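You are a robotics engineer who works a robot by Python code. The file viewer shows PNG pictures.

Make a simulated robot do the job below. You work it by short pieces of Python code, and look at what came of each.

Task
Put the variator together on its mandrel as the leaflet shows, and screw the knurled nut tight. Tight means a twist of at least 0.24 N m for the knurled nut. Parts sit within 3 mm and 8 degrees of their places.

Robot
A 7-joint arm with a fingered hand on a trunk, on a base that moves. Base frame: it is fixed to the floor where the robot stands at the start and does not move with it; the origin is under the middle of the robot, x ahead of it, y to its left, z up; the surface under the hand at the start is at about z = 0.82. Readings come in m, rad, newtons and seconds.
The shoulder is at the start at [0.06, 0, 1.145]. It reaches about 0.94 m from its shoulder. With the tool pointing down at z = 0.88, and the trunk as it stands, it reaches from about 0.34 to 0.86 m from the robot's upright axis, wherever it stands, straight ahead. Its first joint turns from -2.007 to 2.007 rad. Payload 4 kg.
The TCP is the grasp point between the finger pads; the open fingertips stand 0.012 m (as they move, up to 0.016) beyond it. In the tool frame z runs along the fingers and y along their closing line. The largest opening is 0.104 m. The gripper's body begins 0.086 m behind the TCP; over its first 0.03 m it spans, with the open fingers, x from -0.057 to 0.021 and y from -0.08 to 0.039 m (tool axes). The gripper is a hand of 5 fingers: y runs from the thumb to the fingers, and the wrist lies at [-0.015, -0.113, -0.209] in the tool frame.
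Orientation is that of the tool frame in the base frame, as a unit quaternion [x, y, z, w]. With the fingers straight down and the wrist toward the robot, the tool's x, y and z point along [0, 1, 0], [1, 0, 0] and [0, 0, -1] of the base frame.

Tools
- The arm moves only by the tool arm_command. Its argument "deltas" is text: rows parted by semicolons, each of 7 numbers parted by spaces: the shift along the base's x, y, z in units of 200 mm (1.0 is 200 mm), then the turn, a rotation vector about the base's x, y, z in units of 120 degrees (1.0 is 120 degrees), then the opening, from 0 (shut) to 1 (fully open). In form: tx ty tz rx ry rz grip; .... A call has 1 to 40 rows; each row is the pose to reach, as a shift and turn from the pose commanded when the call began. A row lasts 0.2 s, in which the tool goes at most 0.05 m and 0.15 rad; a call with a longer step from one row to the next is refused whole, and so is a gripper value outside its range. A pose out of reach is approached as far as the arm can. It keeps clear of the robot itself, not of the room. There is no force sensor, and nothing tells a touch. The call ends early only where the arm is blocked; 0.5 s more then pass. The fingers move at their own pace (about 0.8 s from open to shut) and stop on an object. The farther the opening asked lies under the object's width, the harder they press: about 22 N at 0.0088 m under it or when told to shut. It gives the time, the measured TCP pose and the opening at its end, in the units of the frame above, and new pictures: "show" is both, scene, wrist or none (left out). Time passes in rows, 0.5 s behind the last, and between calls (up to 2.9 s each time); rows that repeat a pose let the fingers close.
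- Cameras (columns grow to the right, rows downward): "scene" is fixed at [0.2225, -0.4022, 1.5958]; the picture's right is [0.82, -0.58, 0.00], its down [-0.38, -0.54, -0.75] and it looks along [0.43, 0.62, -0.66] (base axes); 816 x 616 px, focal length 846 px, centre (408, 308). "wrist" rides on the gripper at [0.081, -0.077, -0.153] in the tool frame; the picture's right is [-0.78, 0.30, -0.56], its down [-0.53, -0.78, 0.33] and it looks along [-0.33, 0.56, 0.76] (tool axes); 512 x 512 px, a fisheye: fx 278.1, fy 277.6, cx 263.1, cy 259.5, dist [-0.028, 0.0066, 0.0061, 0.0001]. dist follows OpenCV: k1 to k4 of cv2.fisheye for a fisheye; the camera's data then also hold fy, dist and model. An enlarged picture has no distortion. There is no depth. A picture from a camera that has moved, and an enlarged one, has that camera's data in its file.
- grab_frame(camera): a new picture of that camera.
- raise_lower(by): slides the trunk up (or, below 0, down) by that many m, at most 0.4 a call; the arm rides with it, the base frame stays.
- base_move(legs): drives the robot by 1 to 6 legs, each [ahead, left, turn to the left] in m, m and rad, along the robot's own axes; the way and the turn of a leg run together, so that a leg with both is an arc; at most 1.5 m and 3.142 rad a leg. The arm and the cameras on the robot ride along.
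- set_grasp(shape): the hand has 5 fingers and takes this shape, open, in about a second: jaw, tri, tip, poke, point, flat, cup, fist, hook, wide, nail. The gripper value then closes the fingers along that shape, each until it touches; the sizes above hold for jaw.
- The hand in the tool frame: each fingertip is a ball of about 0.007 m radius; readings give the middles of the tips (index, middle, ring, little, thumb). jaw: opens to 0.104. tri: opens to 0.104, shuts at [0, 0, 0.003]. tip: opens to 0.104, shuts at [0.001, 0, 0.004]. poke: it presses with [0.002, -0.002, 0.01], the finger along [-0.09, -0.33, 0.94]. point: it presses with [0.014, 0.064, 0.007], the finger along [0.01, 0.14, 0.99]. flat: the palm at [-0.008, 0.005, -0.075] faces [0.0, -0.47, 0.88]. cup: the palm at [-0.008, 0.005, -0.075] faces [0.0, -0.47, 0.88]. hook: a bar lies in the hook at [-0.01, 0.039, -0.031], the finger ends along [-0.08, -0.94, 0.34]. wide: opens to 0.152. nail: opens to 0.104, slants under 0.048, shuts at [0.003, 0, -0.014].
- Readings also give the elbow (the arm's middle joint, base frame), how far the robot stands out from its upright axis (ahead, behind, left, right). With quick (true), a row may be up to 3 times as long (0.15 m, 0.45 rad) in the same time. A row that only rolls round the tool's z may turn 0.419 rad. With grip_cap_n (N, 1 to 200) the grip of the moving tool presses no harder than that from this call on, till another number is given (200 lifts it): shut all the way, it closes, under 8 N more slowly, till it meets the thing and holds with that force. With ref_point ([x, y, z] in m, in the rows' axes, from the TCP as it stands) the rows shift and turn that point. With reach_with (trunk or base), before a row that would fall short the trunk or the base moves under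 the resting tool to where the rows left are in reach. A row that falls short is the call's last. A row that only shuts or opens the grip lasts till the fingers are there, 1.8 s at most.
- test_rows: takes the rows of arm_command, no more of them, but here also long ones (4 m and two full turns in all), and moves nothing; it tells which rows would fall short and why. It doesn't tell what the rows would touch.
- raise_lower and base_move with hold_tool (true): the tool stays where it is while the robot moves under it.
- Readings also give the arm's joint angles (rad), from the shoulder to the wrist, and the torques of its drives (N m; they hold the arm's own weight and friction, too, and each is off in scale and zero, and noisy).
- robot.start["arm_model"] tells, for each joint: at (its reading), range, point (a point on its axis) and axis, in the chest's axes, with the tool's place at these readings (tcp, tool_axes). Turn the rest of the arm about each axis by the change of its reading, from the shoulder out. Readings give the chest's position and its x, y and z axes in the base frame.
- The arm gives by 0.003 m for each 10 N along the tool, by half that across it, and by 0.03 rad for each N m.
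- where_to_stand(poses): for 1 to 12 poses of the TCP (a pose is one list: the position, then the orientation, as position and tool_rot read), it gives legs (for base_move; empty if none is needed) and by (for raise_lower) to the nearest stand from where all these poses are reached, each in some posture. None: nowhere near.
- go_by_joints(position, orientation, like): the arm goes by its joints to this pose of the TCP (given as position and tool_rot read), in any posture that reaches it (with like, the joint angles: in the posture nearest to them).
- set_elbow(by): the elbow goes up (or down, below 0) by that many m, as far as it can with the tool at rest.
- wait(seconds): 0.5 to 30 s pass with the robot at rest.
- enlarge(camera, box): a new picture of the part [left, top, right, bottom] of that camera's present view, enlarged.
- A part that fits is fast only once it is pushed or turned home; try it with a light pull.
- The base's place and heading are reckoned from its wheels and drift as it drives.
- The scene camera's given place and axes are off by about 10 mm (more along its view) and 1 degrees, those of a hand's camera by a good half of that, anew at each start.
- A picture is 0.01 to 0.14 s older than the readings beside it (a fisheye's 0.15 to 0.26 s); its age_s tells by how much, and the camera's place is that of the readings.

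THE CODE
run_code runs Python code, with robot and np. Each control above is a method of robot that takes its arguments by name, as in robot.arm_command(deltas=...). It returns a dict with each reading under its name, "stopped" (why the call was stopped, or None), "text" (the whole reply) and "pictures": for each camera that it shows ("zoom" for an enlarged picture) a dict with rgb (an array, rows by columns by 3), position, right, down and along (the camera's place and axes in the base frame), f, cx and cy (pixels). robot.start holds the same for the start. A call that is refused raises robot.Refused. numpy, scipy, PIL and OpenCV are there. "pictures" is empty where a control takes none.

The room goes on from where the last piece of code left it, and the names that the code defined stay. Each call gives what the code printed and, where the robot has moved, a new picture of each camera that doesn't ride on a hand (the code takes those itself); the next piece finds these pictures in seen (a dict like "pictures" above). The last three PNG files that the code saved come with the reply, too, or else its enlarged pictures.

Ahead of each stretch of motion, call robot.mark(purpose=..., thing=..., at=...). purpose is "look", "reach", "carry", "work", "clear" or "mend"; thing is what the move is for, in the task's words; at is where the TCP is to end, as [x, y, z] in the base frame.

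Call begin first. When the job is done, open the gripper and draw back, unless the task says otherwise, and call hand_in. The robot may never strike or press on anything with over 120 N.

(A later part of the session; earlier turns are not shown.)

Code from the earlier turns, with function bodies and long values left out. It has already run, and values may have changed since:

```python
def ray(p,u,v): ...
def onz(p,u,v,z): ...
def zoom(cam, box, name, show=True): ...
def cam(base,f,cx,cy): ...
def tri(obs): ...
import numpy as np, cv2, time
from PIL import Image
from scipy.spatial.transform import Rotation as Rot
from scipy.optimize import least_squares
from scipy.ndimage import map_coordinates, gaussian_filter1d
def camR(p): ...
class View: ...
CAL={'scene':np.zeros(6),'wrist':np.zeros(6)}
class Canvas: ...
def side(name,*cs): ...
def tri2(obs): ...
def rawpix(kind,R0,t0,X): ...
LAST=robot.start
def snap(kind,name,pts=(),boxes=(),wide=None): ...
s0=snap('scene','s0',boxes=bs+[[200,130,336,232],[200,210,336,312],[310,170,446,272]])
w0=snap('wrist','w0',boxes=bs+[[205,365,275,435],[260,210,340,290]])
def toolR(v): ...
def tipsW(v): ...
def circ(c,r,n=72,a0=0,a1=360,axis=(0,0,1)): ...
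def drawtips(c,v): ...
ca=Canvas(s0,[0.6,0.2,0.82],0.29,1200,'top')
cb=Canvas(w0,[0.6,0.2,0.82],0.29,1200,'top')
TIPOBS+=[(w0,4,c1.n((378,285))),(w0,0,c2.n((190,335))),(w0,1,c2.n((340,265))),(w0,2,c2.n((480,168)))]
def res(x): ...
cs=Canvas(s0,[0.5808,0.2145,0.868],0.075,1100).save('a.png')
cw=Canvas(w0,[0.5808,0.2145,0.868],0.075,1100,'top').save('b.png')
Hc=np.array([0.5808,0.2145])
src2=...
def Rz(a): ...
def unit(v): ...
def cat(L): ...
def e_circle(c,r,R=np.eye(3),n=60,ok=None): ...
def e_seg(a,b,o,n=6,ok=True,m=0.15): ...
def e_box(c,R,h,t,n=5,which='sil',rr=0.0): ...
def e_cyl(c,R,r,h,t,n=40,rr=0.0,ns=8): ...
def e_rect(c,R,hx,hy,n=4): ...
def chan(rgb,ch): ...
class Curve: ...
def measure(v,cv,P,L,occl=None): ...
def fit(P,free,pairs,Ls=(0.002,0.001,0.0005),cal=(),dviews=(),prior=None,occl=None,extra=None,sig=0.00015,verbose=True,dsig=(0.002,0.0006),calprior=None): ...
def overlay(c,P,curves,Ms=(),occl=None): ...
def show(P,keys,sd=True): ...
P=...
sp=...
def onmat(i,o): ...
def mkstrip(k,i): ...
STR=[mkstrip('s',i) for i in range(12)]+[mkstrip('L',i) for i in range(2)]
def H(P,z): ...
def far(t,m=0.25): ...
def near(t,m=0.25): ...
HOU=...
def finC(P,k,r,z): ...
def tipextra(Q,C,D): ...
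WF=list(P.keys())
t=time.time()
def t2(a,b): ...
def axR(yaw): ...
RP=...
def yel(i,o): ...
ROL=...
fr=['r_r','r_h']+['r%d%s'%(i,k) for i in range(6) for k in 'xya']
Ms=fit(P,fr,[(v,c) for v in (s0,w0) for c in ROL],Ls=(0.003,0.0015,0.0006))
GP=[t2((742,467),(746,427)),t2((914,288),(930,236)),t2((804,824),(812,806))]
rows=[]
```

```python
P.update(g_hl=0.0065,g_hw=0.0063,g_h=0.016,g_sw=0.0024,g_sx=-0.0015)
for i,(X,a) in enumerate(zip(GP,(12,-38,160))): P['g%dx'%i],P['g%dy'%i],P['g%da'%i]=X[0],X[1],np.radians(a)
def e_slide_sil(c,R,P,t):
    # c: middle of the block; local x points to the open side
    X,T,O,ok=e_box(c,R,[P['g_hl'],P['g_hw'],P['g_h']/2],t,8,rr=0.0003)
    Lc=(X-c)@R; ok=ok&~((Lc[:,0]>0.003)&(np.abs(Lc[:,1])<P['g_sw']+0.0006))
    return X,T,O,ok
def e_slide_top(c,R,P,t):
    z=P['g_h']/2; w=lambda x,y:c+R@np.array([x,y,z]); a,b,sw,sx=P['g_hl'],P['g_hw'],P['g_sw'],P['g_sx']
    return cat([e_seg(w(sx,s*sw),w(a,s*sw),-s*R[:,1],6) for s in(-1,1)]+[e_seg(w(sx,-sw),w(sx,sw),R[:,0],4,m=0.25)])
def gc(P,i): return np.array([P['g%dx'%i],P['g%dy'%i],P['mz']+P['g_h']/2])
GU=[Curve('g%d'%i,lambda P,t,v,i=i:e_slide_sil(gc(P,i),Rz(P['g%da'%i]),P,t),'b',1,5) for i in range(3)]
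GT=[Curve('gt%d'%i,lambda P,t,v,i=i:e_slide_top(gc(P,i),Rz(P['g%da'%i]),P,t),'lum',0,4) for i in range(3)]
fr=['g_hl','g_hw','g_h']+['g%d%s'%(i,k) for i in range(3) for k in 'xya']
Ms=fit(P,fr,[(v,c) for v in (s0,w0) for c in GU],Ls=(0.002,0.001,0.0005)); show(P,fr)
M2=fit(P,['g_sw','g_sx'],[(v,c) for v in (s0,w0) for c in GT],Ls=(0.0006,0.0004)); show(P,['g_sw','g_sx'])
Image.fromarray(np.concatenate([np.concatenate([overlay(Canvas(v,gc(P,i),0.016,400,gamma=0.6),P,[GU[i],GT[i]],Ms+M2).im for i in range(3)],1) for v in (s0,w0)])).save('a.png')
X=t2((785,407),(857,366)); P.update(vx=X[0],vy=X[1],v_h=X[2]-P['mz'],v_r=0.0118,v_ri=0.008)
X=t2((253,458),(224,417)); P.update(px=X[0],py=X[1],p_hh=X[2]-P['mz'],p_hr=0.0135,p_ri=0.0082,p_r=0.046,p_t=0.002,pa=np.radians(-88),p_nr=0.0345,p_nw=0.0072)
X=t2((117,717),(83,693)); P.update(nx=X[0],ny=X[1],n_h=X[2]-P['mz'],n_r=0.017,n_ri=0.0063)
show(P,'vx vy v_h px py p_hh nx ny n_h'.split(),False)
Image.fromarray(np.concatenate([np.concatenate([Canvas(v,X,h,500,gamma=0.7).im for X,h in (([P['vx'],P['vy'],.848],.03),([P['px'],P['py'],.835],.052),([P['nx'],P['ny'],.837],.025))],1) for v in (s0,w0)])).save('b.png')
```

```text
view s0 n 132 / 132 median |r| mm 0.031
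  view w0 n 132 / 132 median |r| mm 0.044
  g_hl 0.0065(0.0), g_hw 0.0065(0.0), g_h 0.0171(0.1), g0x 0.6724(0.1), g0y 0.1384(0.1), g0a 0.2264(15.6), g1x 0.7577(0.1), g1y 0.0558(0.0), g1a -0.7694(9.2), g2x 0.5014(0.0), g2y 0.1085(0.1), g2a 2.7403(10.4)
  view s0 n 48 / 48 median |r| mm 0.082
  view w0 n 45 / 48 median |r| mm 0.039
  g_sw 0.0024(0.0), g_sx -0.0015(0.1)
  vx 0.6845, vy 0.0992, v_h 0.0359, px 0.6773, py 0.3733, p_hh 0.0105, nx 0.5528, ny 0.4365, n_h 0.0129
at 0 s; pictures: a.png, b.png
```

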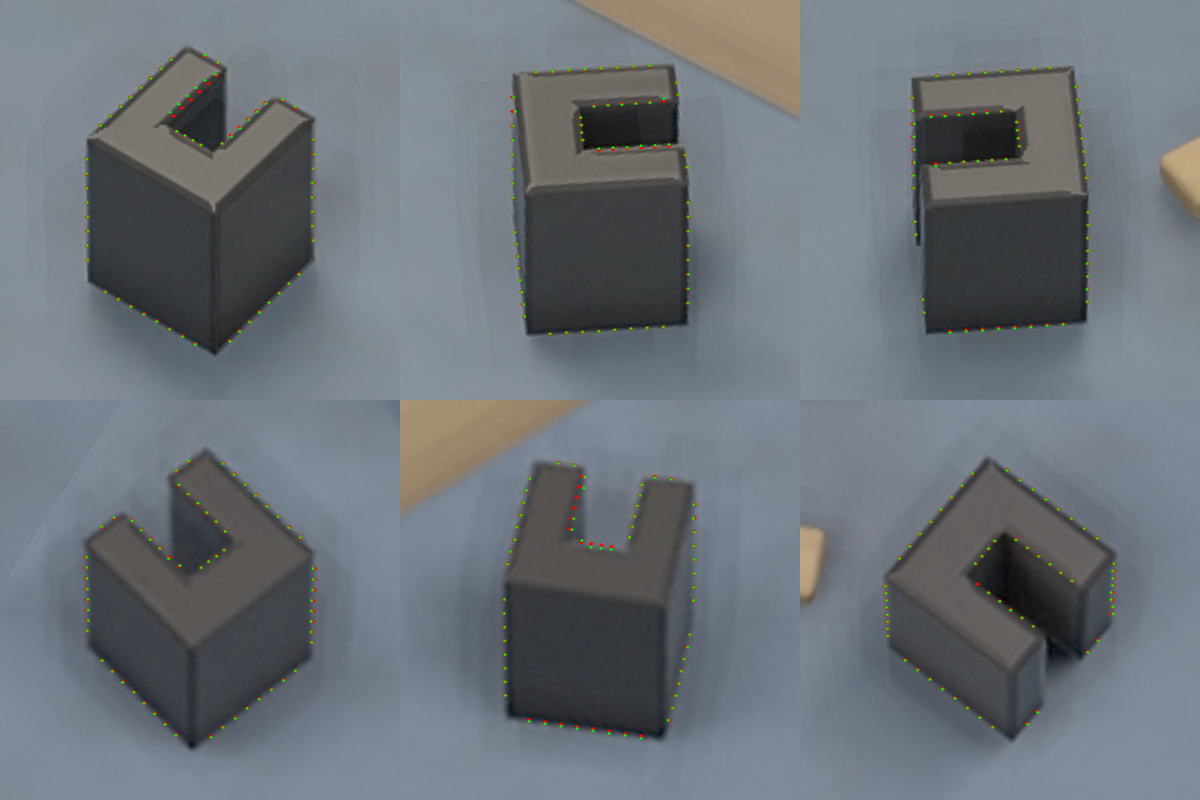

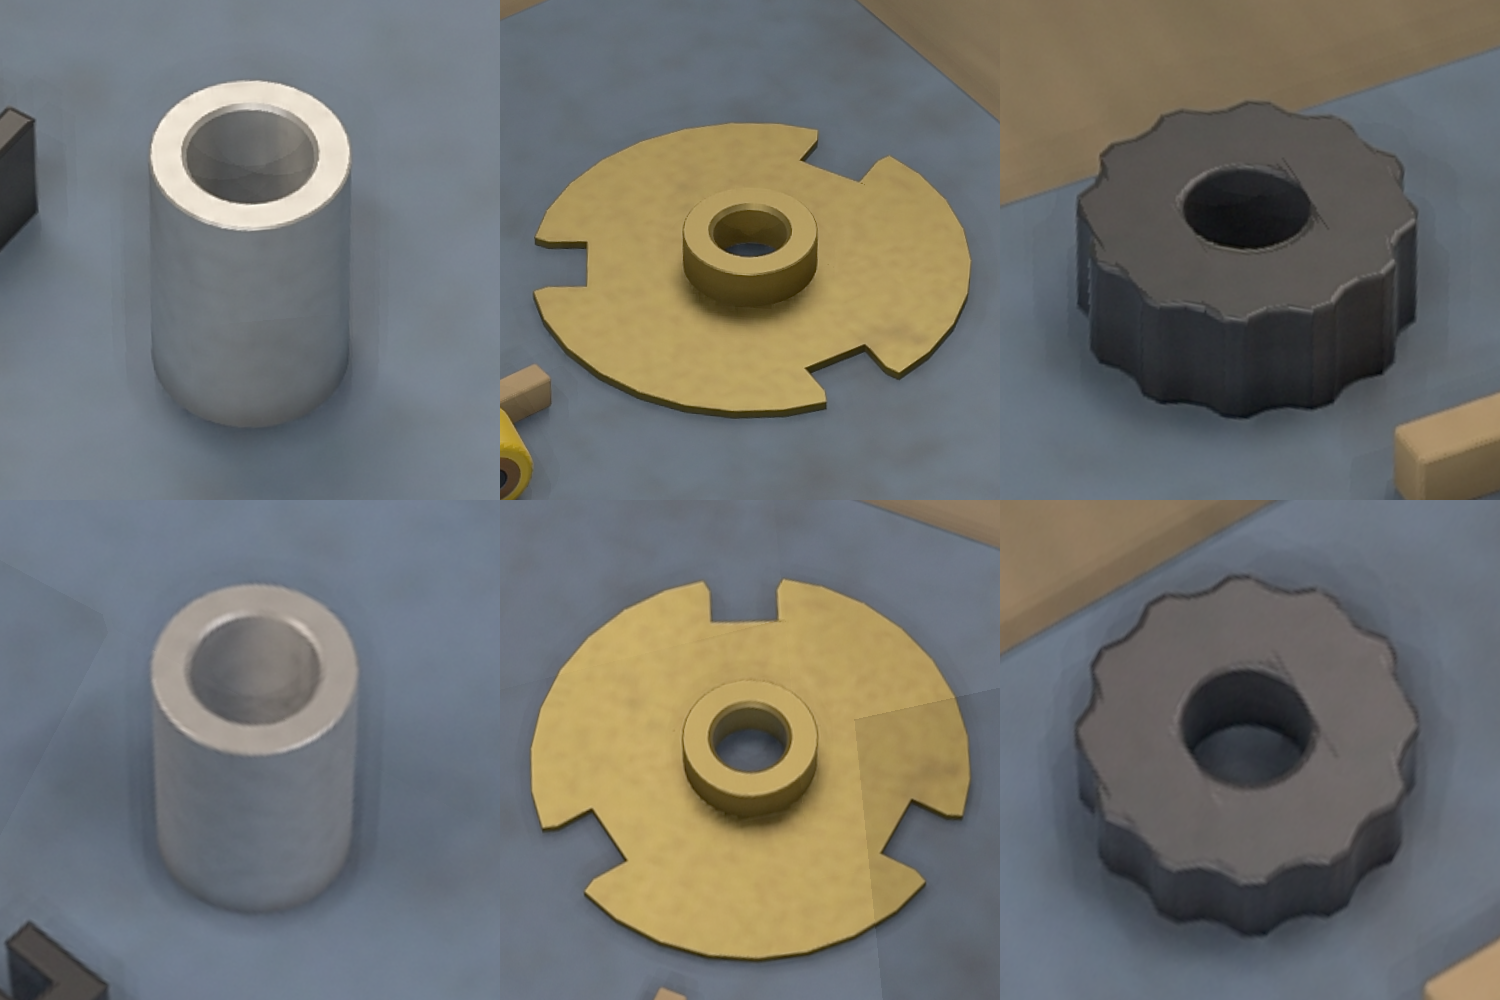

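```python
I3=np.eye(3)
SLV=[Curve('v_o',lambda P,t,v:e_circle([P['vx'],P['vy'],P['mz']+P['v_h']],P['v_r'],n=48),'lum',-1),
     Curve('v_i',lambda P,t,v:e_circle([P['vx'],P['vy'],P['mz']+P['v_h']],P['v_ri'],n=36),'lum',1),
     Curve('v_s',lambda P,t,v:e_cyl([P['vx'],P['vy'],P['mz']+P['v_h']/2],I3,P['v_r'],P['v_h']/2,t,40,0.0004),'rb',-1,3)]
fr='vx vy v_h v_r v_ri'.split()
Ms=fit(P,fr,[(v,c) for v in (s0,w0) for c in SLV],Ls=(0.001,0.0005)); show(P,fr)
def e_plate(c,R,P,t):
    # c: middle of the underside; local x points to notch 0
    X,T,O,ok=e_cyl(c+R[:,2]*P['p_t']/2,R,P['p_r'],P['p_t']/2,t,120,ns=1)
    Lc=(X-c)@R; a=np.degrees(np.arctan2(Lc[:,1],Lc[:,0])); ok=ok&(np.abs((a+60)%120-60)>13)
    L=[(X,T,O,ok)]
    for k in range(3):
        Q=R@Rz(k*2*np.pi/3); nr,nw=P['p_nr'],P['p_nw']
        for a,b,o in (((nr,-nw),(nr,nw),Q[:,0]),((nr,nw),(0.0425,nw),-Q[:,1]),((nr,-nw),(0.0425,-nw),Q[:,1])):
            A=c+Q@np.array([a[0],a[1],0]); B=c+Q@np.array([b[0],b[1],0]); up=R[:,2]*P['p_t']*(0 if (t-A)@o>0 else 1)
            L.append(e_seg(A+up,B+up,o,8))
    return cat(L)
def pc(P): return np.array([P['px'],P['py'],P['mz']])
PLT=[Curve('p_s',lambda P,t,v:e_plate(pc(P),Rz(P['pa']),P,t),'rb',-1,6),
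     Curve('p_i',lambda P,t,v:e_circle(pc(P)+[0,0,P['p_hh']],P['p_ri'],n=40),'lum',1,4),
     Curve('p_o',lambda P,t,v:e_circle(pc(P)+[0,0,P['p_hh']],P['p_hr'],n=60,ok=near(t)),'lum',-1,4)]
P['p_t']=0.0025; P['p_hr']=0.0139; P['p_ri']=0.0085; P['p_nr']=0.035
fr='px py pa p_r p_t p_nr p_nw p_hh p_ri p_hr'.split()
M2=fit(P,fr,[(v,c) for v in (s0,w0) for c in PLT],Ls=(0.002,0.001,0.0005)); show(P,fr)
NUT=[Curve('n_i',lambda P,t,v:e_circle([P['nx'],P['ny'],P['mz']+P['n_h']],P['n_ri'],n=40),'lum',1,3)]
fr='nx ny n_h n_ri'.split()
M3=fit(P,fr,[(v,c) for v in (s0,w0) for c in NUT],Ls=(0.001,0.0005)); show(P,fr)
Image.fromarray(np.concatenate([np.concatenate([overlay(Canvas(v,X,h,500,gamma=0.7),P,cv,Ms+M2+M3).im for X,h,cv in (([P['vx'],P['vy'],.848],.03,SLV),([P['px'],P['py'],.835],.052,PLT),([P['nx'],P['ny'],.837],.025,NUT))],1) for v in (s0,w0)])).save('b.png')
P.update(rib_z=0.866,rib_y=0.0087,rib_hw=0.0008,rib_r0=0.018,flo_z=0.8585,ramp_r=0.030)
def e_ribs(P,t,side):
    L=[]
    for k in range(6):
        Q=Rz(P['hyaw']+np.pi/6+k*np.pi/3)
        for s in (-1,1):
            y=s*(P['rib_y']+side*P['rib_hw']); L.append(e_seg(H(P,P['rib_z'])+Q@np.array([0.02,y,0]),H(P,P['rib_z'])+Q@np.array([0.044,y,0]),s*side*Q[:,1],8,m=0.05))
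    return cat(L)
def e_ramp(P,t):
    return cat([e_seg(H(P,P['flo_z'])+Rz(P['hyaw']+np.pi/6+k*np.pi/3)@np.array([P['ramp_r'],-.007,0]),H(P,P['flo_z'])+Rz(P['hyaw']+np.pi/6+k*np.pi/3)@np.array([P['ramp_r'],.007,0]),Rz(P['hyaw']+np.pi/6+k*np.pi/3)[:,0],8) for k in range(6)])
RIB=[Curve('rib_o',lambda P,t,v:e_ribs(P,t,1),'lum',-1),Curve('rib_i',lambda P,t,v:e_ribs(P,t,-1),'lum',-1),Curve('ramp',lambda P,t,v:e_ramp(P,t),'lum',0,4)]
fr='rib_z rib_y rib_hw flo_z ramp_r'.split()
Ms=fit(P,fr,[(v,c) for v in (s0,w0) for c in RIB],Ls=(0.002,0.001,0.0005)); show(P,fr)
side('a.png',overlay(Canvas(s0,H(P,.868),0.055,750),P,RIB,Ms),overlay(Canvas(w0,H(P,.868),0.055,750,'top'),P,RIB,Ms))
```

```text
view s0 n 123 / 140 median |r| mm 0.107
  view w0 n 134 / 140 median |r| mm 0.085
  vx 0.6841(0.1), vy 0.0989(0.0), v_h 0.0359(0.1), v_r 0.0120(0.0), v_ri 0.0081(0.1)
  view s0 n 200 / 231 median |r| mm 0.078
  view w0 n 222 / 231 median |r| mm 0.091
  px 0.6775(0.1), py 0.3735(0.1), pa -1.5484(1.5), p_r 0.0457(0.1), p_t 0.0019(0.1), p_nr 0.0339(0.1), p_nw 0.0078(0.1), p_hh 0.0105(0.1), p_ri 0.0087(0.0), p_hr 0.0138(0.1)
  view s0 n 40 / 40 median |r| mm 0.051
  view w0 n 40 / 40 median |r| mm 0.12
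  nx 0.5523(0.1), ny 0.4363(0.2), n_h 0.0130(0.2), n_ri 0.0064(0.1)
  view s0 n 230 / 240 median |r| mm 0.063
  view w0 n 240 / 240 median |r| mm 0.097
  rib_z 0.8674(0.0), rib_y 0.0089(0.0), rib_hw 0.0009(0.0), flo_z 0.8587(0.1), ramp_r 0.0302(0.0)
at 0 s; pictures: b.png, a.png
```

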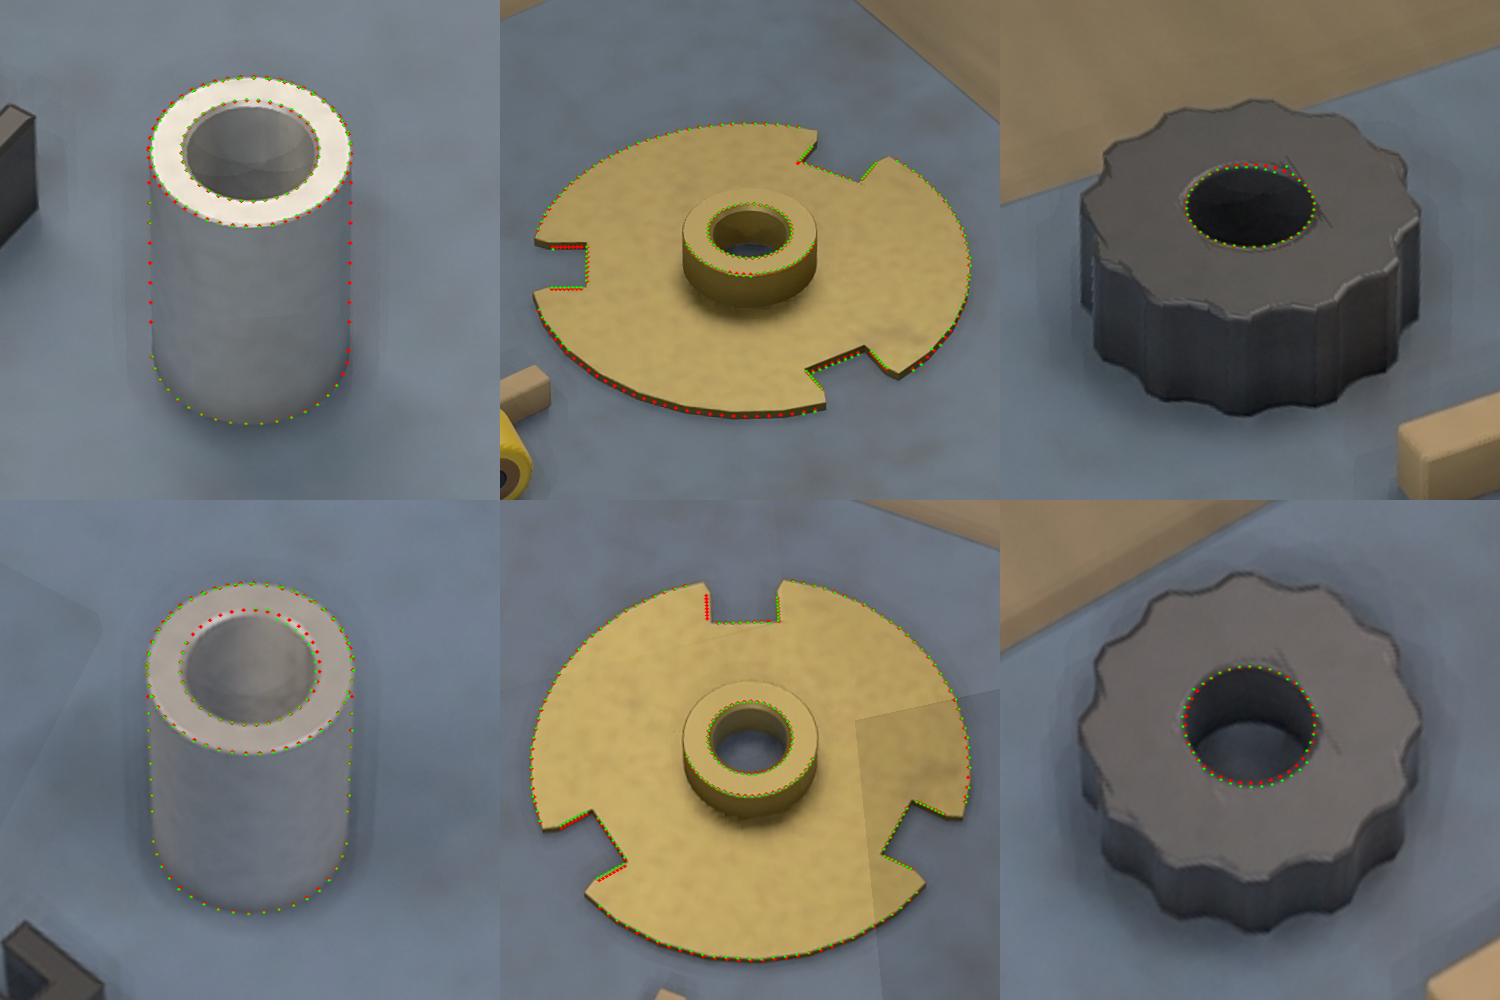

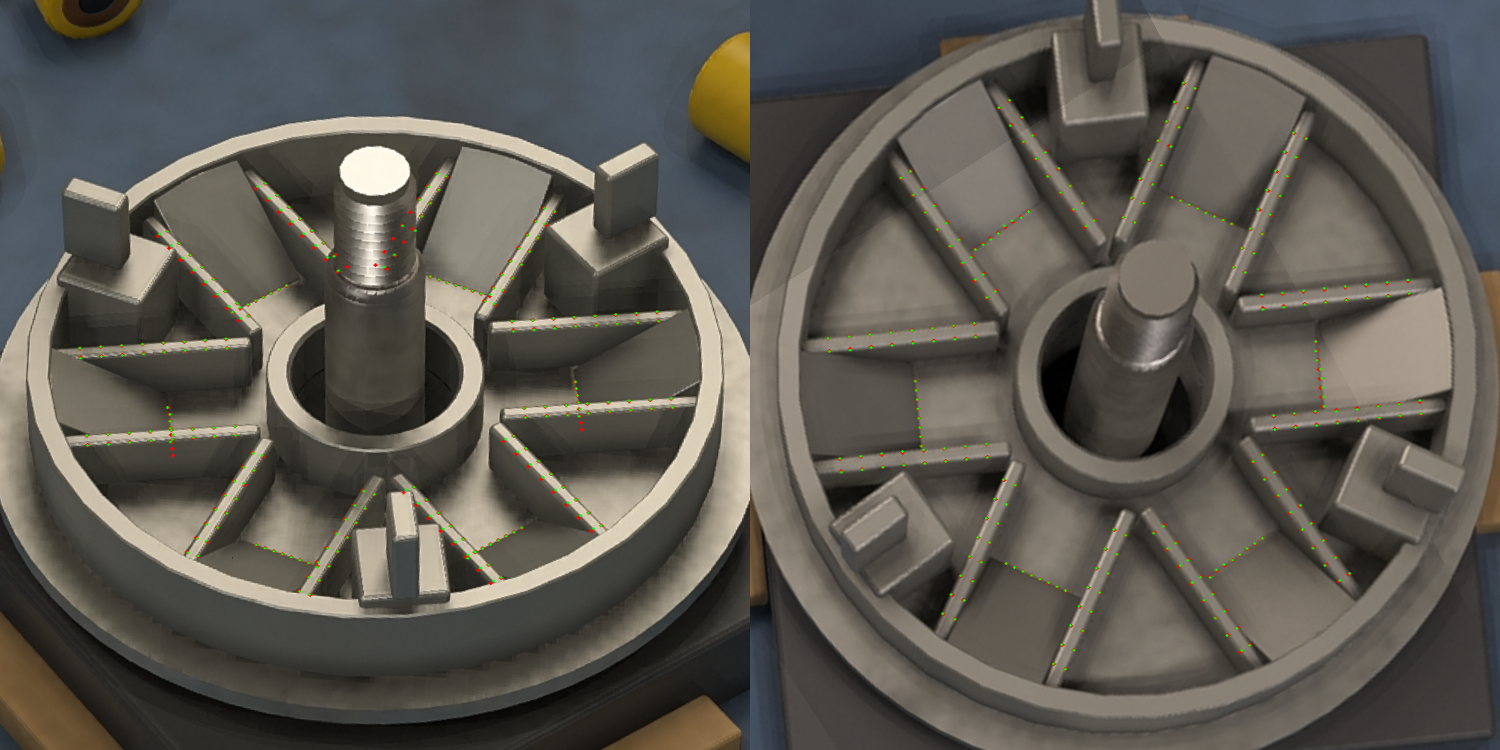

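```python
src3=r'''
RT0=np.array([[0,1,0],[1,0,0],[0,0,-1.]]).T
def Ry(psi): return Rz(np.radians(psi))@RT0
def rowtxt(poses,p0,R0):
    out=[]
    for p,R,g in poses:
        rv=Rot.from_matrix(R@R0.T).as_rotvec()
        out.append(' '.join('%.6f'%a for a in list((np.array(p)-p0)/0.2)+list(rv/np.radians(120))+[min(max(g,0),1)]))
    return '; '.join(out)
def state(r=None):
    r=r or LAST; R=Rot.from_quat(r['tool_rot']).as_matrix(); psi=np.degrees(np.arctan2(R[1,1],R[0,1]))
    e=Rot.from_matrix(R@CMD['R'].T).as_rotvec()
    print('t %.1f pos'%r['time_s'],np.round(r['position'],4),'psi %.1f'%psi,'err mm',np.round((np.array(r['position'])-CMD['p'])*1e3,1),'mrad',np.round(e*1e3,1),'open',r['opening'],'stopped',r['stopped'])
    print('   tips',np.round(np.array(r['fingertips'])*1e3,1).tolist()); print('   q',r['joint angles'],'tau',r['joint torques'])
def send(poses,quiet=False,**kw):
    global LAST
    assert len(poses)<=40,len(poses)
    r=robot.arm_command(deltas=rowtxt(poses,CMD['p'],CMD['R']),**kw); LAST=r
    CMD.update(p=np.array(poses[-1][0],float),R=np.array(poses[-1][1]),g=poses[-1][2])
    LOG.append((dict(CMD),{k:v for k,v in r.items() if k!='pictures'}))
    if not quiet: state(r)
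    if r['stopped']: print(r['text']); raise RuntimeError('stopped')
    return r
def path(way,v=0.035,w=0.12,vend=0.008,vstart=0.008,acc=0.012,blend=0.02):
    """way: list of (p,R,g) after the present pose; rows along it with rounded corners and eased ends"""
    W=[(CMD['p'],CMD['R'],CMD['g'])]+[(np.array(p,float),R,g) for p,R,g in way]
    D=[]
    for a,b in zip(W[:-1],W[1:]):
        rv=Rot.from_matrix(b[1]@a[1].T).as_rotvec(); L=max(np.linalg.norm(b[0]-a[0]),np.linalg.norm(rv)*v/w,1e-4)
        n=max(int(L/0.0005),1); r0=Rot.from_matrix(a[1]@W[0][1].T).as_rotvec(); r1=Rot.from_matrix(b[1]@W[0][1].T).as_rotvec()
        for s in np.arange(n)/n: D.append(np.r_[a[0]+(b[0]-a[0])*s,r0+(r1-r0)*s,a[2]+(b[2]-a[2])*s])
    D.append(np.r_[W[-1][0],Rot.from_matrix(W[-1][1]@W[0][1].T).as_rotvec(),W[-1][2]]); D=np.array(D); N=len(D)
    k=int(blend/0.0005); C=np.vstack([np.zeros(7),np.cumsum(D,0)]); i=np.arange(N); h=np.minimum(k,np.minimum(i,N-1-i))
    D=(C[i+h+1]-C[i-h])/(2*h+1)[:,None]
    ds=np.maximum(np.linalg.norm(np.diff(D[:,:3],axis=0),axis=1),np.linalg.norm(np.diff(D[:,3:6],axis=0),axis=1)*v/w); s=np.r_[0,np.cumsum(ds)]+1e-9*np.arange(N)
    vv=np.minimum(v,np.minimum(np.sqrt(vstart**2+2*acc*s),np.sqrt(vend**2+2*acc*(s[-1]-s))))
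    T=np.r_[0,np.cumsum(ds/(0.5*(vv[1:]+vv[:-1])))]+1e-9*np.arange(N); n=max(int(np.ceil(T[-1]-1e-3)),1); tt=np.arange(1,n+1)/n*T[-1]
    Q=np.array([np.interp(tt,T,D[:,j]) for j in range(7)]).T
    return [(q[:3],Rot.from_rotvec(q[3:6]).as_matrix()@W[0][1],q[6]) for q in Q]
def test(poses): 
    r=robot.test_rows(deltas=rowtxt(poses,CMD['p'],CMD['R'])); return r['text']
'''
open('mot.py','w').write(src3); exec(src3)
CMD=dict(p=np.array(robot.start['position']),R=Ry(0),g=1.0); LOG=[]
hp=[P['hx'],P['hy'],0.90]
print(test([(hp,Ry(a),0.3) for a in range(0,175,15)]))
print(test([(hp,Ry(-a),0.3) for a in range(0,175,15)]))
```

```text
every row is in reach
fingertips at the last pose, as now bent (base frame): [[0.521, 0.222, 0.899], [0.525, 0.238, 0.898], [0.529, 0.255, 0.902], [0.535, 0.269, 0.921], [0.636, 0.197, 0.9]]
every row is in reach
fingertips at the last pose, as now bent (base frame): [[0.524, 0.192, 0.899], [0.519, 0.208, 0.898], [0.515, 0.224, 0.902], [0.513, 0.239, 0.921], [0.636, 0.228, 0.9]]
at 0 s; pictures: scene
```

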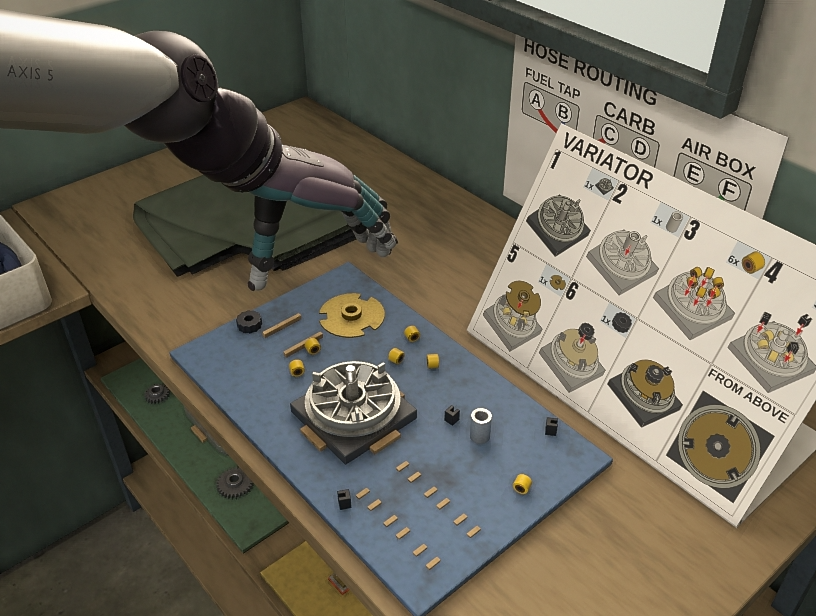

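```python
sv=np.array([P['vx'],P['vy'],P['mz']+P['v_h']])
robot.mark(purpose='reach',thing='sleeve',at=[float(sv[0]),float(sv[1]),0.865])
LAST=robot.set_grasp(shape='tip'); state()
rows=path([(sv+[0,0,0.045],Ry(10),0.42)],v=0.04); print(len(rows))
r=send(rows)
def look(name,X,sc=1,extra=(),half=0.04,size=700,ssc=1):
    X=np.array(X,float)
    w=snap('wrist','w'+name,pts=[list(X)+[sc],list(X)+[2.2]]+[list(e) for e in extra]); s=snap('scene','s'+name,pts=[list(X)+[ssc]])
    return s,w
s1,w1=look('1',sv+[0,0,0.01],extra=[H(P,0.87),[0.59,0.08,0.83],[0.53,0.08,0.83],[0.59,0.02,0.83],[0.53,0.02,0.83],list(w0.tcp*0+LAST['position'])])
Image.fromarray(w1.raw).resize((900,900),Image.LANCZOS).save('a.png')
side('b.png',drawtips(Canvas(s1,sv+[0,0,0.02],0.06,700),s1),drawtips(Canvas(w1,sv+[0,0,0.03],0.06,700),w1))
```

```text
t 0.9 pos [0.5268 0.1735 1.1186] psi -0.1 err mm [ 0.  -0.4  0.2] mrad [-1.4  1.4 -1.4] open 0.103 stopped None
   tips [[1.0, 58.4, 2.4], [-9.2, -3.4, -41.8], [-24.7, -8.0, -50.3], [-37.7, -8.2, -55.3], [-0.3, -59.2, 1.5]]
   q [-0.716, 0.222, -0.337, 1.826, -0.339, 0.531, 0.649] tau [0.36, -13.5, -1.07, -10.08, -0.08, -0.6, 0.08]
9
t 4.2 pos [0.6834 0.0972 0.9138] psi 10.0 err mm [-0.7 -1.7  3.2] mrad [ 0.2 -2.8 -0.4] open 0.0406 stopped None
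   tips [[-0.2, 29.0, 3.5], [-9.5, -4.2, -47.4], [-25.2, -6.5, -55.4], [-36.2, -8.5, -61.9], [-0.2, -28.8, 2.8]]
   q [-0.061, 0.873, 0.087, 1.485, -0.15, 0.138, 0.065] tau [0.35, -24.87, 0.79, -8.05, 0.07, -0.69, 0.01]
at 4 s; pictures: scene, a.png, b.png
```

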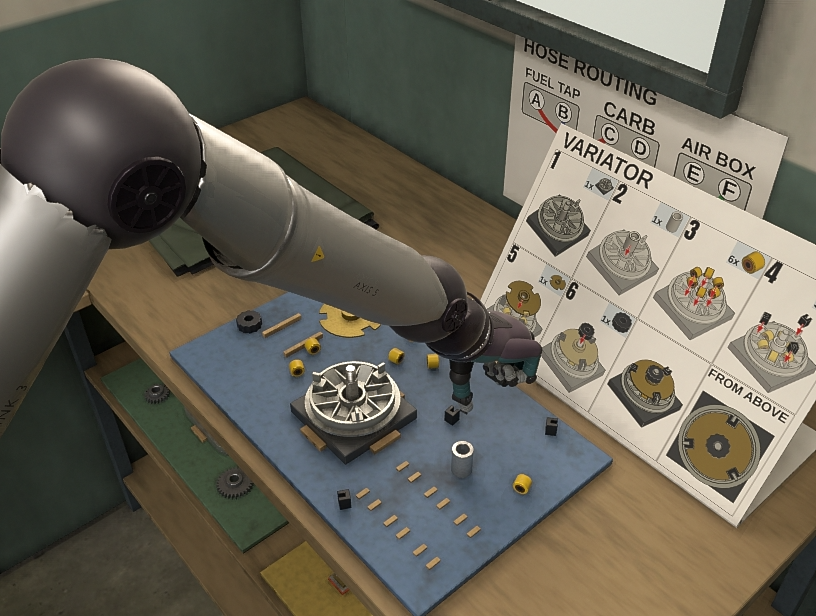

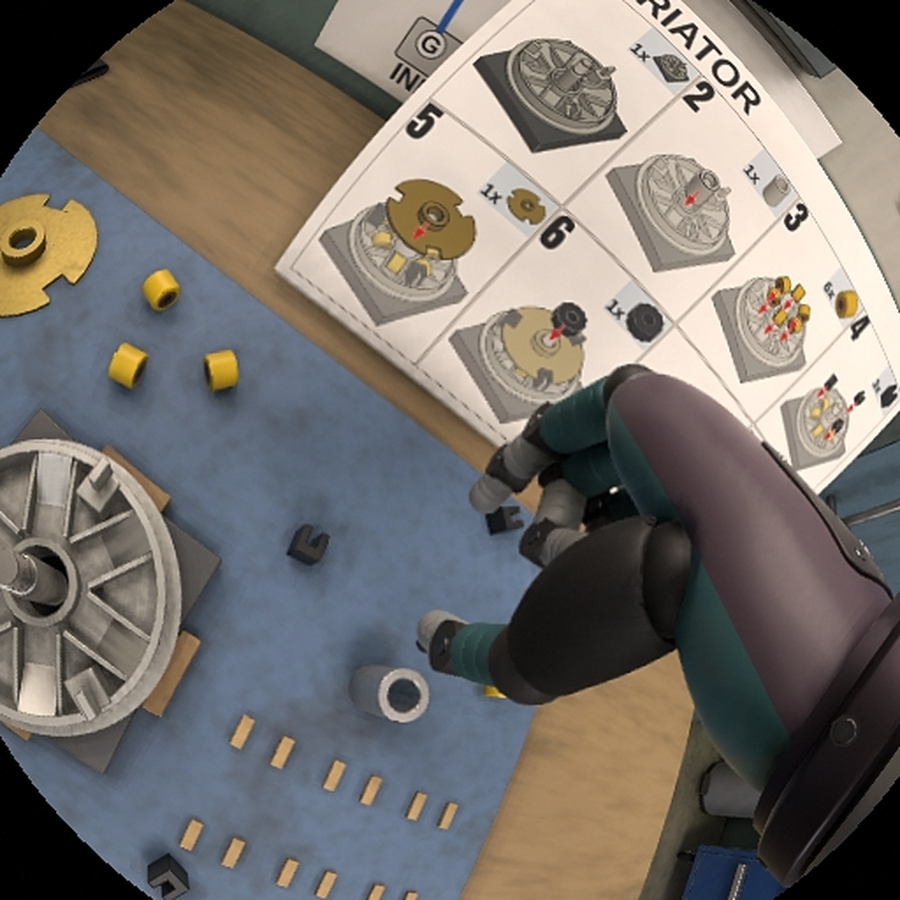

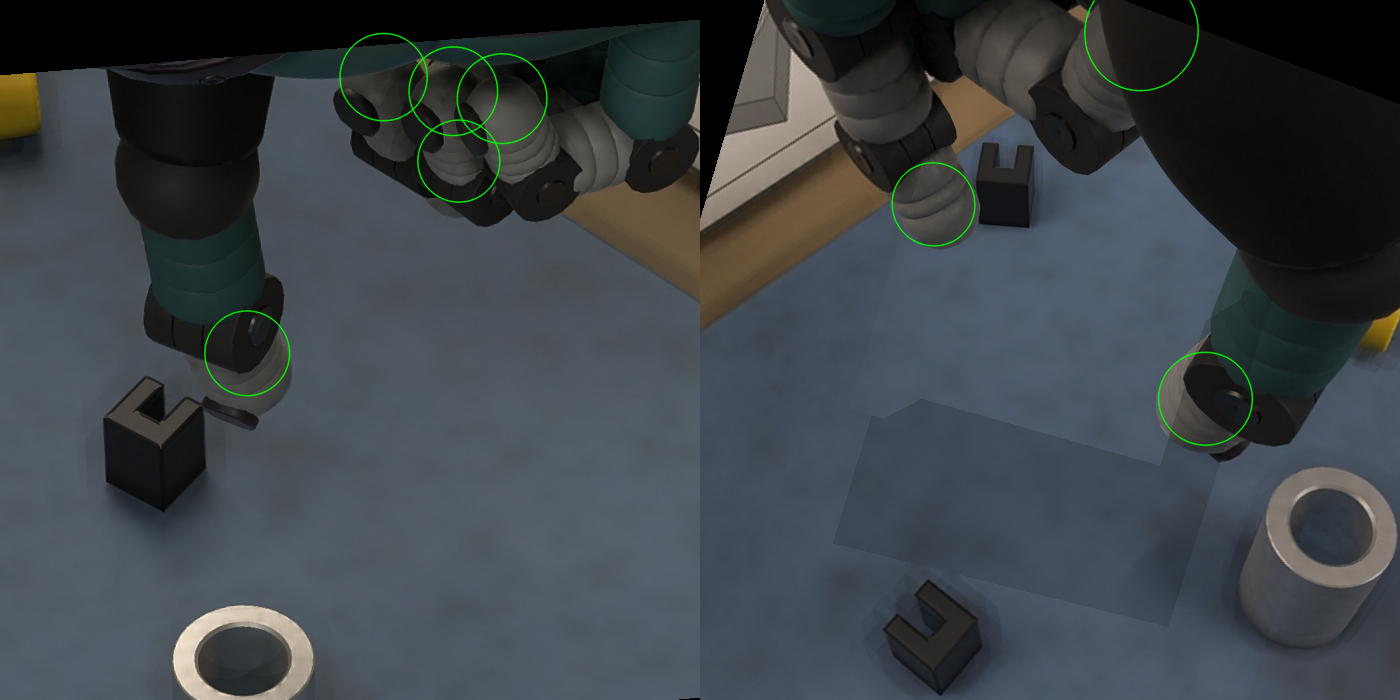

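```python
print(w1.t0, w1.R0.round(4))
LAST=robot.wait(seconds=0.5); state()
p=robot.grab_frame(camera='wrist')['pictures']['wrist']; print(p['position'],camR(p).round(4))
for tcp,q,t0,R0 in ((w0.tcp,w0.q,w0.t0,w0.R0),(np.array(LAST['position']),LAST['tool_rot'],np.array(p['position']),camR(p))):
    R=Rot.from_quat(q).as_matrix(); print((R.T@(t0-tcp)).round(4),Rot.from_matrix(R.T@R0).as_rotvec().round(4))
print(LAST['text'])
bs=[[x,y,x+136,y+102] for x in range(280,600,120) for y in (338,426,514)]+[[390,280,526,382]]
s1=snap('scene','s1',boxes=bs)
Canvas(s1,[0.62,0.15,P['mz']],0.18,1000,'top').save('a.png')
```

```text
[0.5941 0.1629 1.0655] [[ 0.4229 -0.6723  0.6076]
 [-0.7134 -0.6604 -0.2342]
 [ 0.5587 -0.3345 -0.7589]]
t 4.7 pos [0.6833 0.0969 0.9143] psi 10.0 err mm [-0.8 -2.   3.7] mrad [ 0.2 -2.8 -0.4] open 0.0406 stopped None
   tips [[-0.2, 29.0, 3.5], [-9.5, -4.2, -47.4], [-25.2, -6.5, -55.4], [-36.2, -8.5, -61.9], [-0.2, -28.8, 2.8]]
   q [-0.059, 0.871, 0.089, 1.487, -0.152, 0.14, 0.065] tau [0.06, -24.18, 0.89, -8.74, 0.24, -0.74, 0.1]
[0.594  0.1626 1.0659] [[ 0.4232 -0.6723  0.6074]
 [-0.7134 -0.6605 -0.2341]
 [ 0.5586 -0.3343 -0.7591]]
[ 0.0812 -0.0767 -0.1549] [-0.6707  0.6715  2.5056]
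[ 0.0801 -0.0761 -0.1518] [-0.6757  0.6716  2.5075]
time_s: 4.7
position: [0.6833, 0.0969, 0.9143]
tool_rot: [0.643, 0.766, 0.001, 0.001]
opening: 0.0406
shape: tip
fingertips: [[-0.0002, 0.029, 0.0035], [-0.0095, -0.0042, -0.0474], [-0.0252, -0.0065, -0.0554], [-0.0362, -0.0085, -0.0619], [-0.0002, -0.0288, 0.0028]]
joint angles: [-0.059, 0.871, 0.089, 1.487, -0.152, 0.14, 0.065]
joint torques: [0.06, -24.18, 0.89, -8.74, 0.24, -0.74, 0.1]
elbow: [0.3254, 0.0145, 1.3706]
trunk travel left (down, up): [-0.725, 0.265]
robot x, y, heading: [0.0007, -0.0009, 0.001]
stands out: [0.734, 0.276, 0.276, 0.276]
chest position: [0.0029, 0.0017, 1.1447]
chest axes: [[1.0, 0.0, -0.002], [0.0, 1.0, -0.0009], [0.002, 0.0009, 1.0]]
at 5 s; pictures: scene, a.png
```

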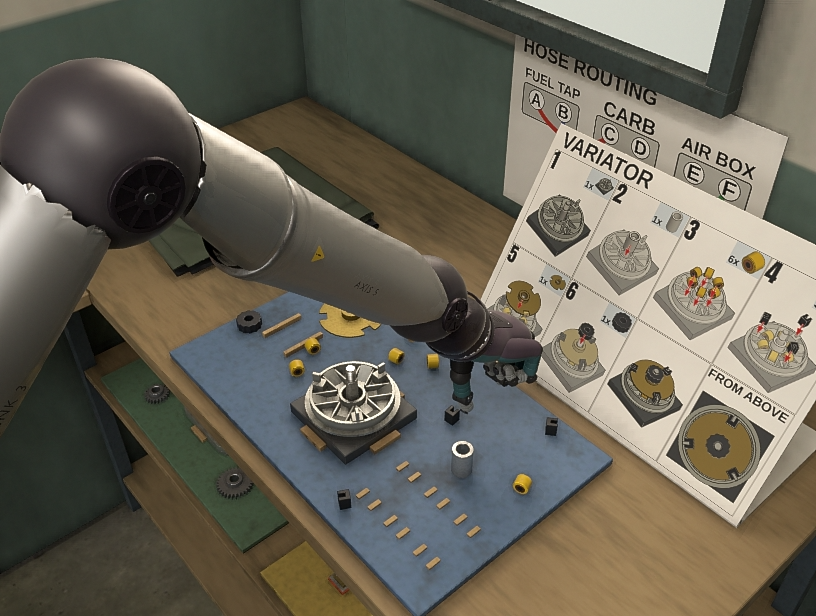

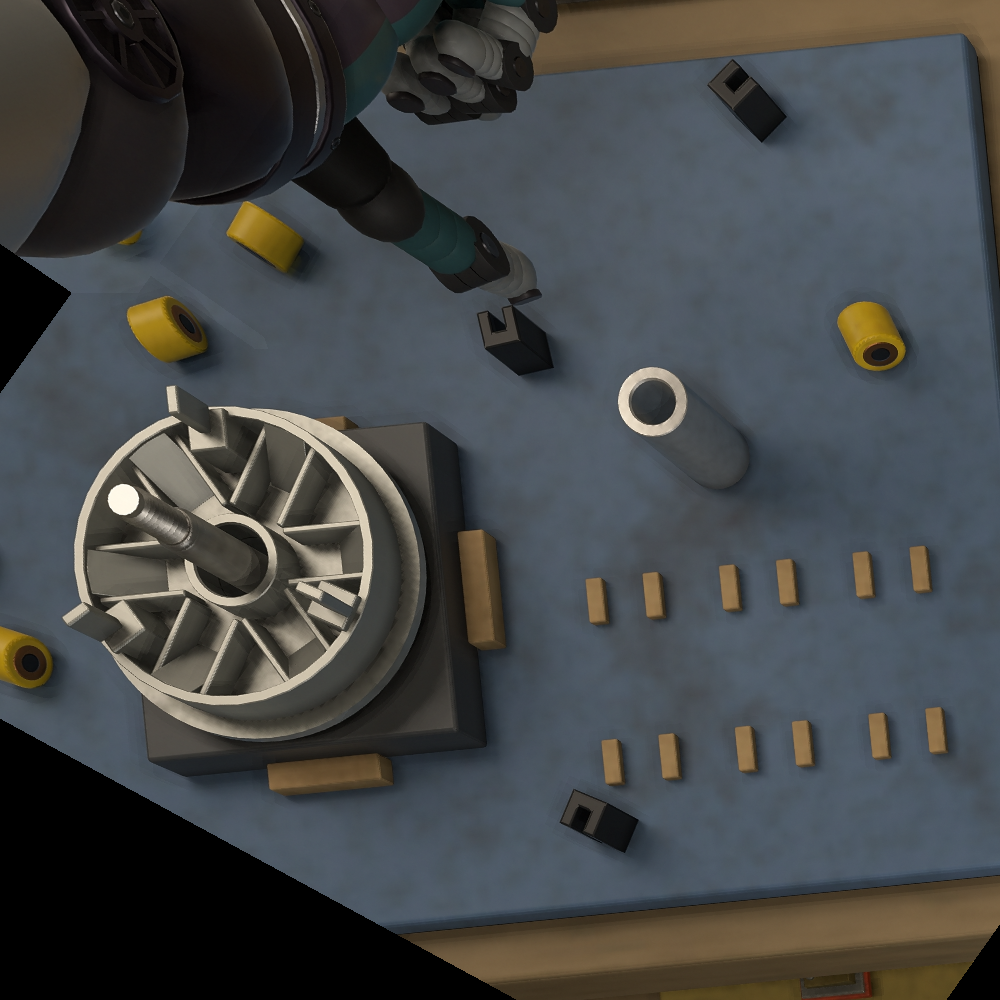

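```python
RM=Rot.from_rotvec([-0.6732,0.6716,2.5066]).as_matrix(); TM=np.array([0.081,-0.0768,-0.153])
def rebase(v):
    # tool pose = mean of the tool reading and of the camera reading
    Ra=Rot.from_quat(v.q).as_matrix(); Rb=v.R0@RM.T
    v.Rt=Rot.from_matrix([Ra,Rb]).mean().as_matrix(); v.read=(v.tcp.copy(),Ra,v.t0.copy(),v.R0.copy())
    v.tcp=0.5*(v.tcp+v.t0-v.Rt@TM); v.R0=v.Rt@RM; v.t0=v.tcp+v.Rt@TM
def tool(w,d=None):
    d=w.d if d is None else d
    return w.tcp+d[3:],Rot.from_rotvec(d[:3]).as_matrix()@w.Rt
def tipsW(v,d=None):
    w=v if v.kind=='wrist' else v.w; p,R=tool(w,d); return p+v.tips@R.T
rebase(w0); rebase(w1); s0.w=w0; s1.w=w1; w0.cmd=(np.array(robot.start['position']),Ry(0)); w1.cmd=(CMD['p'].copy(),CMD['R'].copy())
def look(name,X,sc=1,extra=(),sextra=(),ssc=1):
    X=np.array(X,float)
    w=snap('wrist','w'+name,pts=[list(X)+[sc],list(X)+[2.2]]+[list(e) for e in extra]); s=snap('scene','s'+name,pts=[list(X)+[ssc]]+[list(e) for e in sextra])
    rebase(w); s.w=w; w.cmd=(CMD['p'].copy(),CMD['R'].copy()); return s,w
X=s1.onz(Canvas(s1,[0.62,0.15,P['mz']],0.18,1000,'top').n((652,401)),P['mz']+P['v_h']); P['vx'],P['vy']=X[:2]; print(X)
M0=fit(P,['vx','vy'],[(s1,c) for c in SLV],Ls=(0.001,0.0005))
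Ms=fit(P,[],[(w1,c) for c in STR+HOU+GU+SLV],Ls=(0.005,0.003,0.0015,0.0006),dviews=[w1],dsig=(0.005,0.002)); print(w1.d)
side('a.png',overlay(Canvas(w1,H(P,.868),0.06,700),P,HOU,Ms),overlay(Canvas(w1,[0.60,0.07,0.83],0.09,700,'top'),P,STR+GU+SLV,Ms))
```

```text
[0.63598948 0.07217861 0.86563355]
  view s1 n 123 / 140 median |r| mm 0.09
  view w1 n 799 / 1038 median |r| mm 0.059
[ 0.00050663  0.00195911 -0.00014641 -0.00038862  0.00100218 -0.00120156]
at 5 s; pictures: a.png
```

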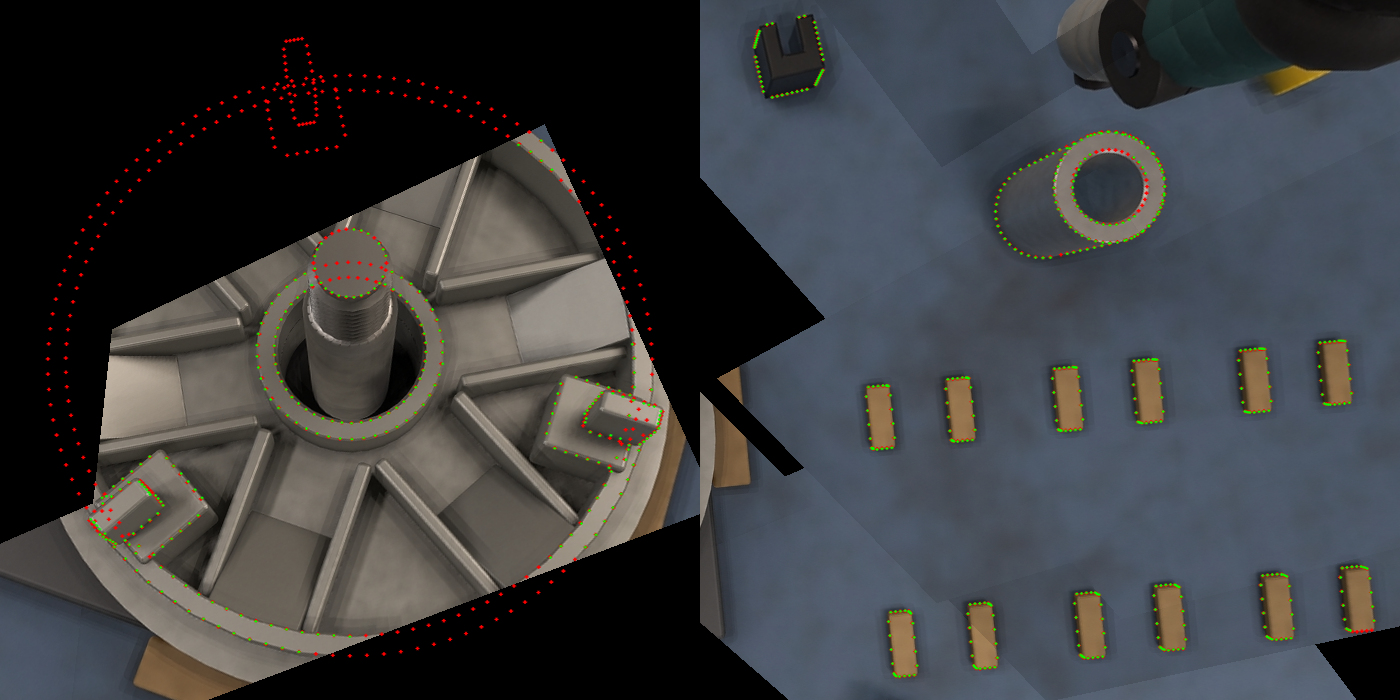

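```python
def frame_to(a):
    a=unit(a); e1=unit(np.cross(a,[0.1,0.2,1])); return np.array([e1,np.cross(a,e1),a]).T
def tipfit(v,i,X0=None,Ls=(0.003,0.0012,0.0005),r=0.007,rfree=False,lim=0.1):
    w=v if v.kind=='wrist' else v.w; Rt=tool(w)[1]; X0=tipsW(v)[i] if X0 is None else np.array(X0); t=v.pose()[1]; F=frame_to(X0-t)
    dr=Rt@np.array([0,0.6 if i==4 else -0.6,0.8])
    cv=Curve('tip',lambda Q,t,v:e_circle(X0+Q['a']*F[:,0]+Q['b']*F[:,1],Q['r'],F,48,ok=lambda X,o:o@unit(dr-F[:,2]*(dr@F[:,2]))>lim),'sat',-1,3)
    Q=dict(a=0.,b=0.,r=r); Ms=fit(Q,['a','b']+(['r'] if rfree else []),[(v,cv)],Ls=Ls,verbose=False)
    X=X0+Q['a']*F[:,0]+Q['b']*F[:,1]
    c=overlay(Canvas(v,X0,0.014,300,gamma=0.7),Q,[cv],Ms)
    return v.proj(X),X,Q['r'],c
out=[tipfit(s1,4,rfree=True),tipfit(w1,4,rfree=True),tipfit(w1,0,rfree=True),tipfit(w0,4,rfree=True)]
print([o[2] for o in out]); side('a.png',*[o[3] for o in out])
print(tri2([(s1,out[0][0]),(w1,out[1][0])]),tipsW(w1)[4])
```

```text
[np.float64(0.00838341351241162), np.float64(0.007524975435834614), np.float64(0.006643367915289178), np.float64(0.009726529519613841)]
(array([0.65466363, 0.09283472, 0.90761824]), [0.0001, 0.0001]) [0.65509239 0.09259724 0.90926884]
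at 5 s; pictures: a.png
```

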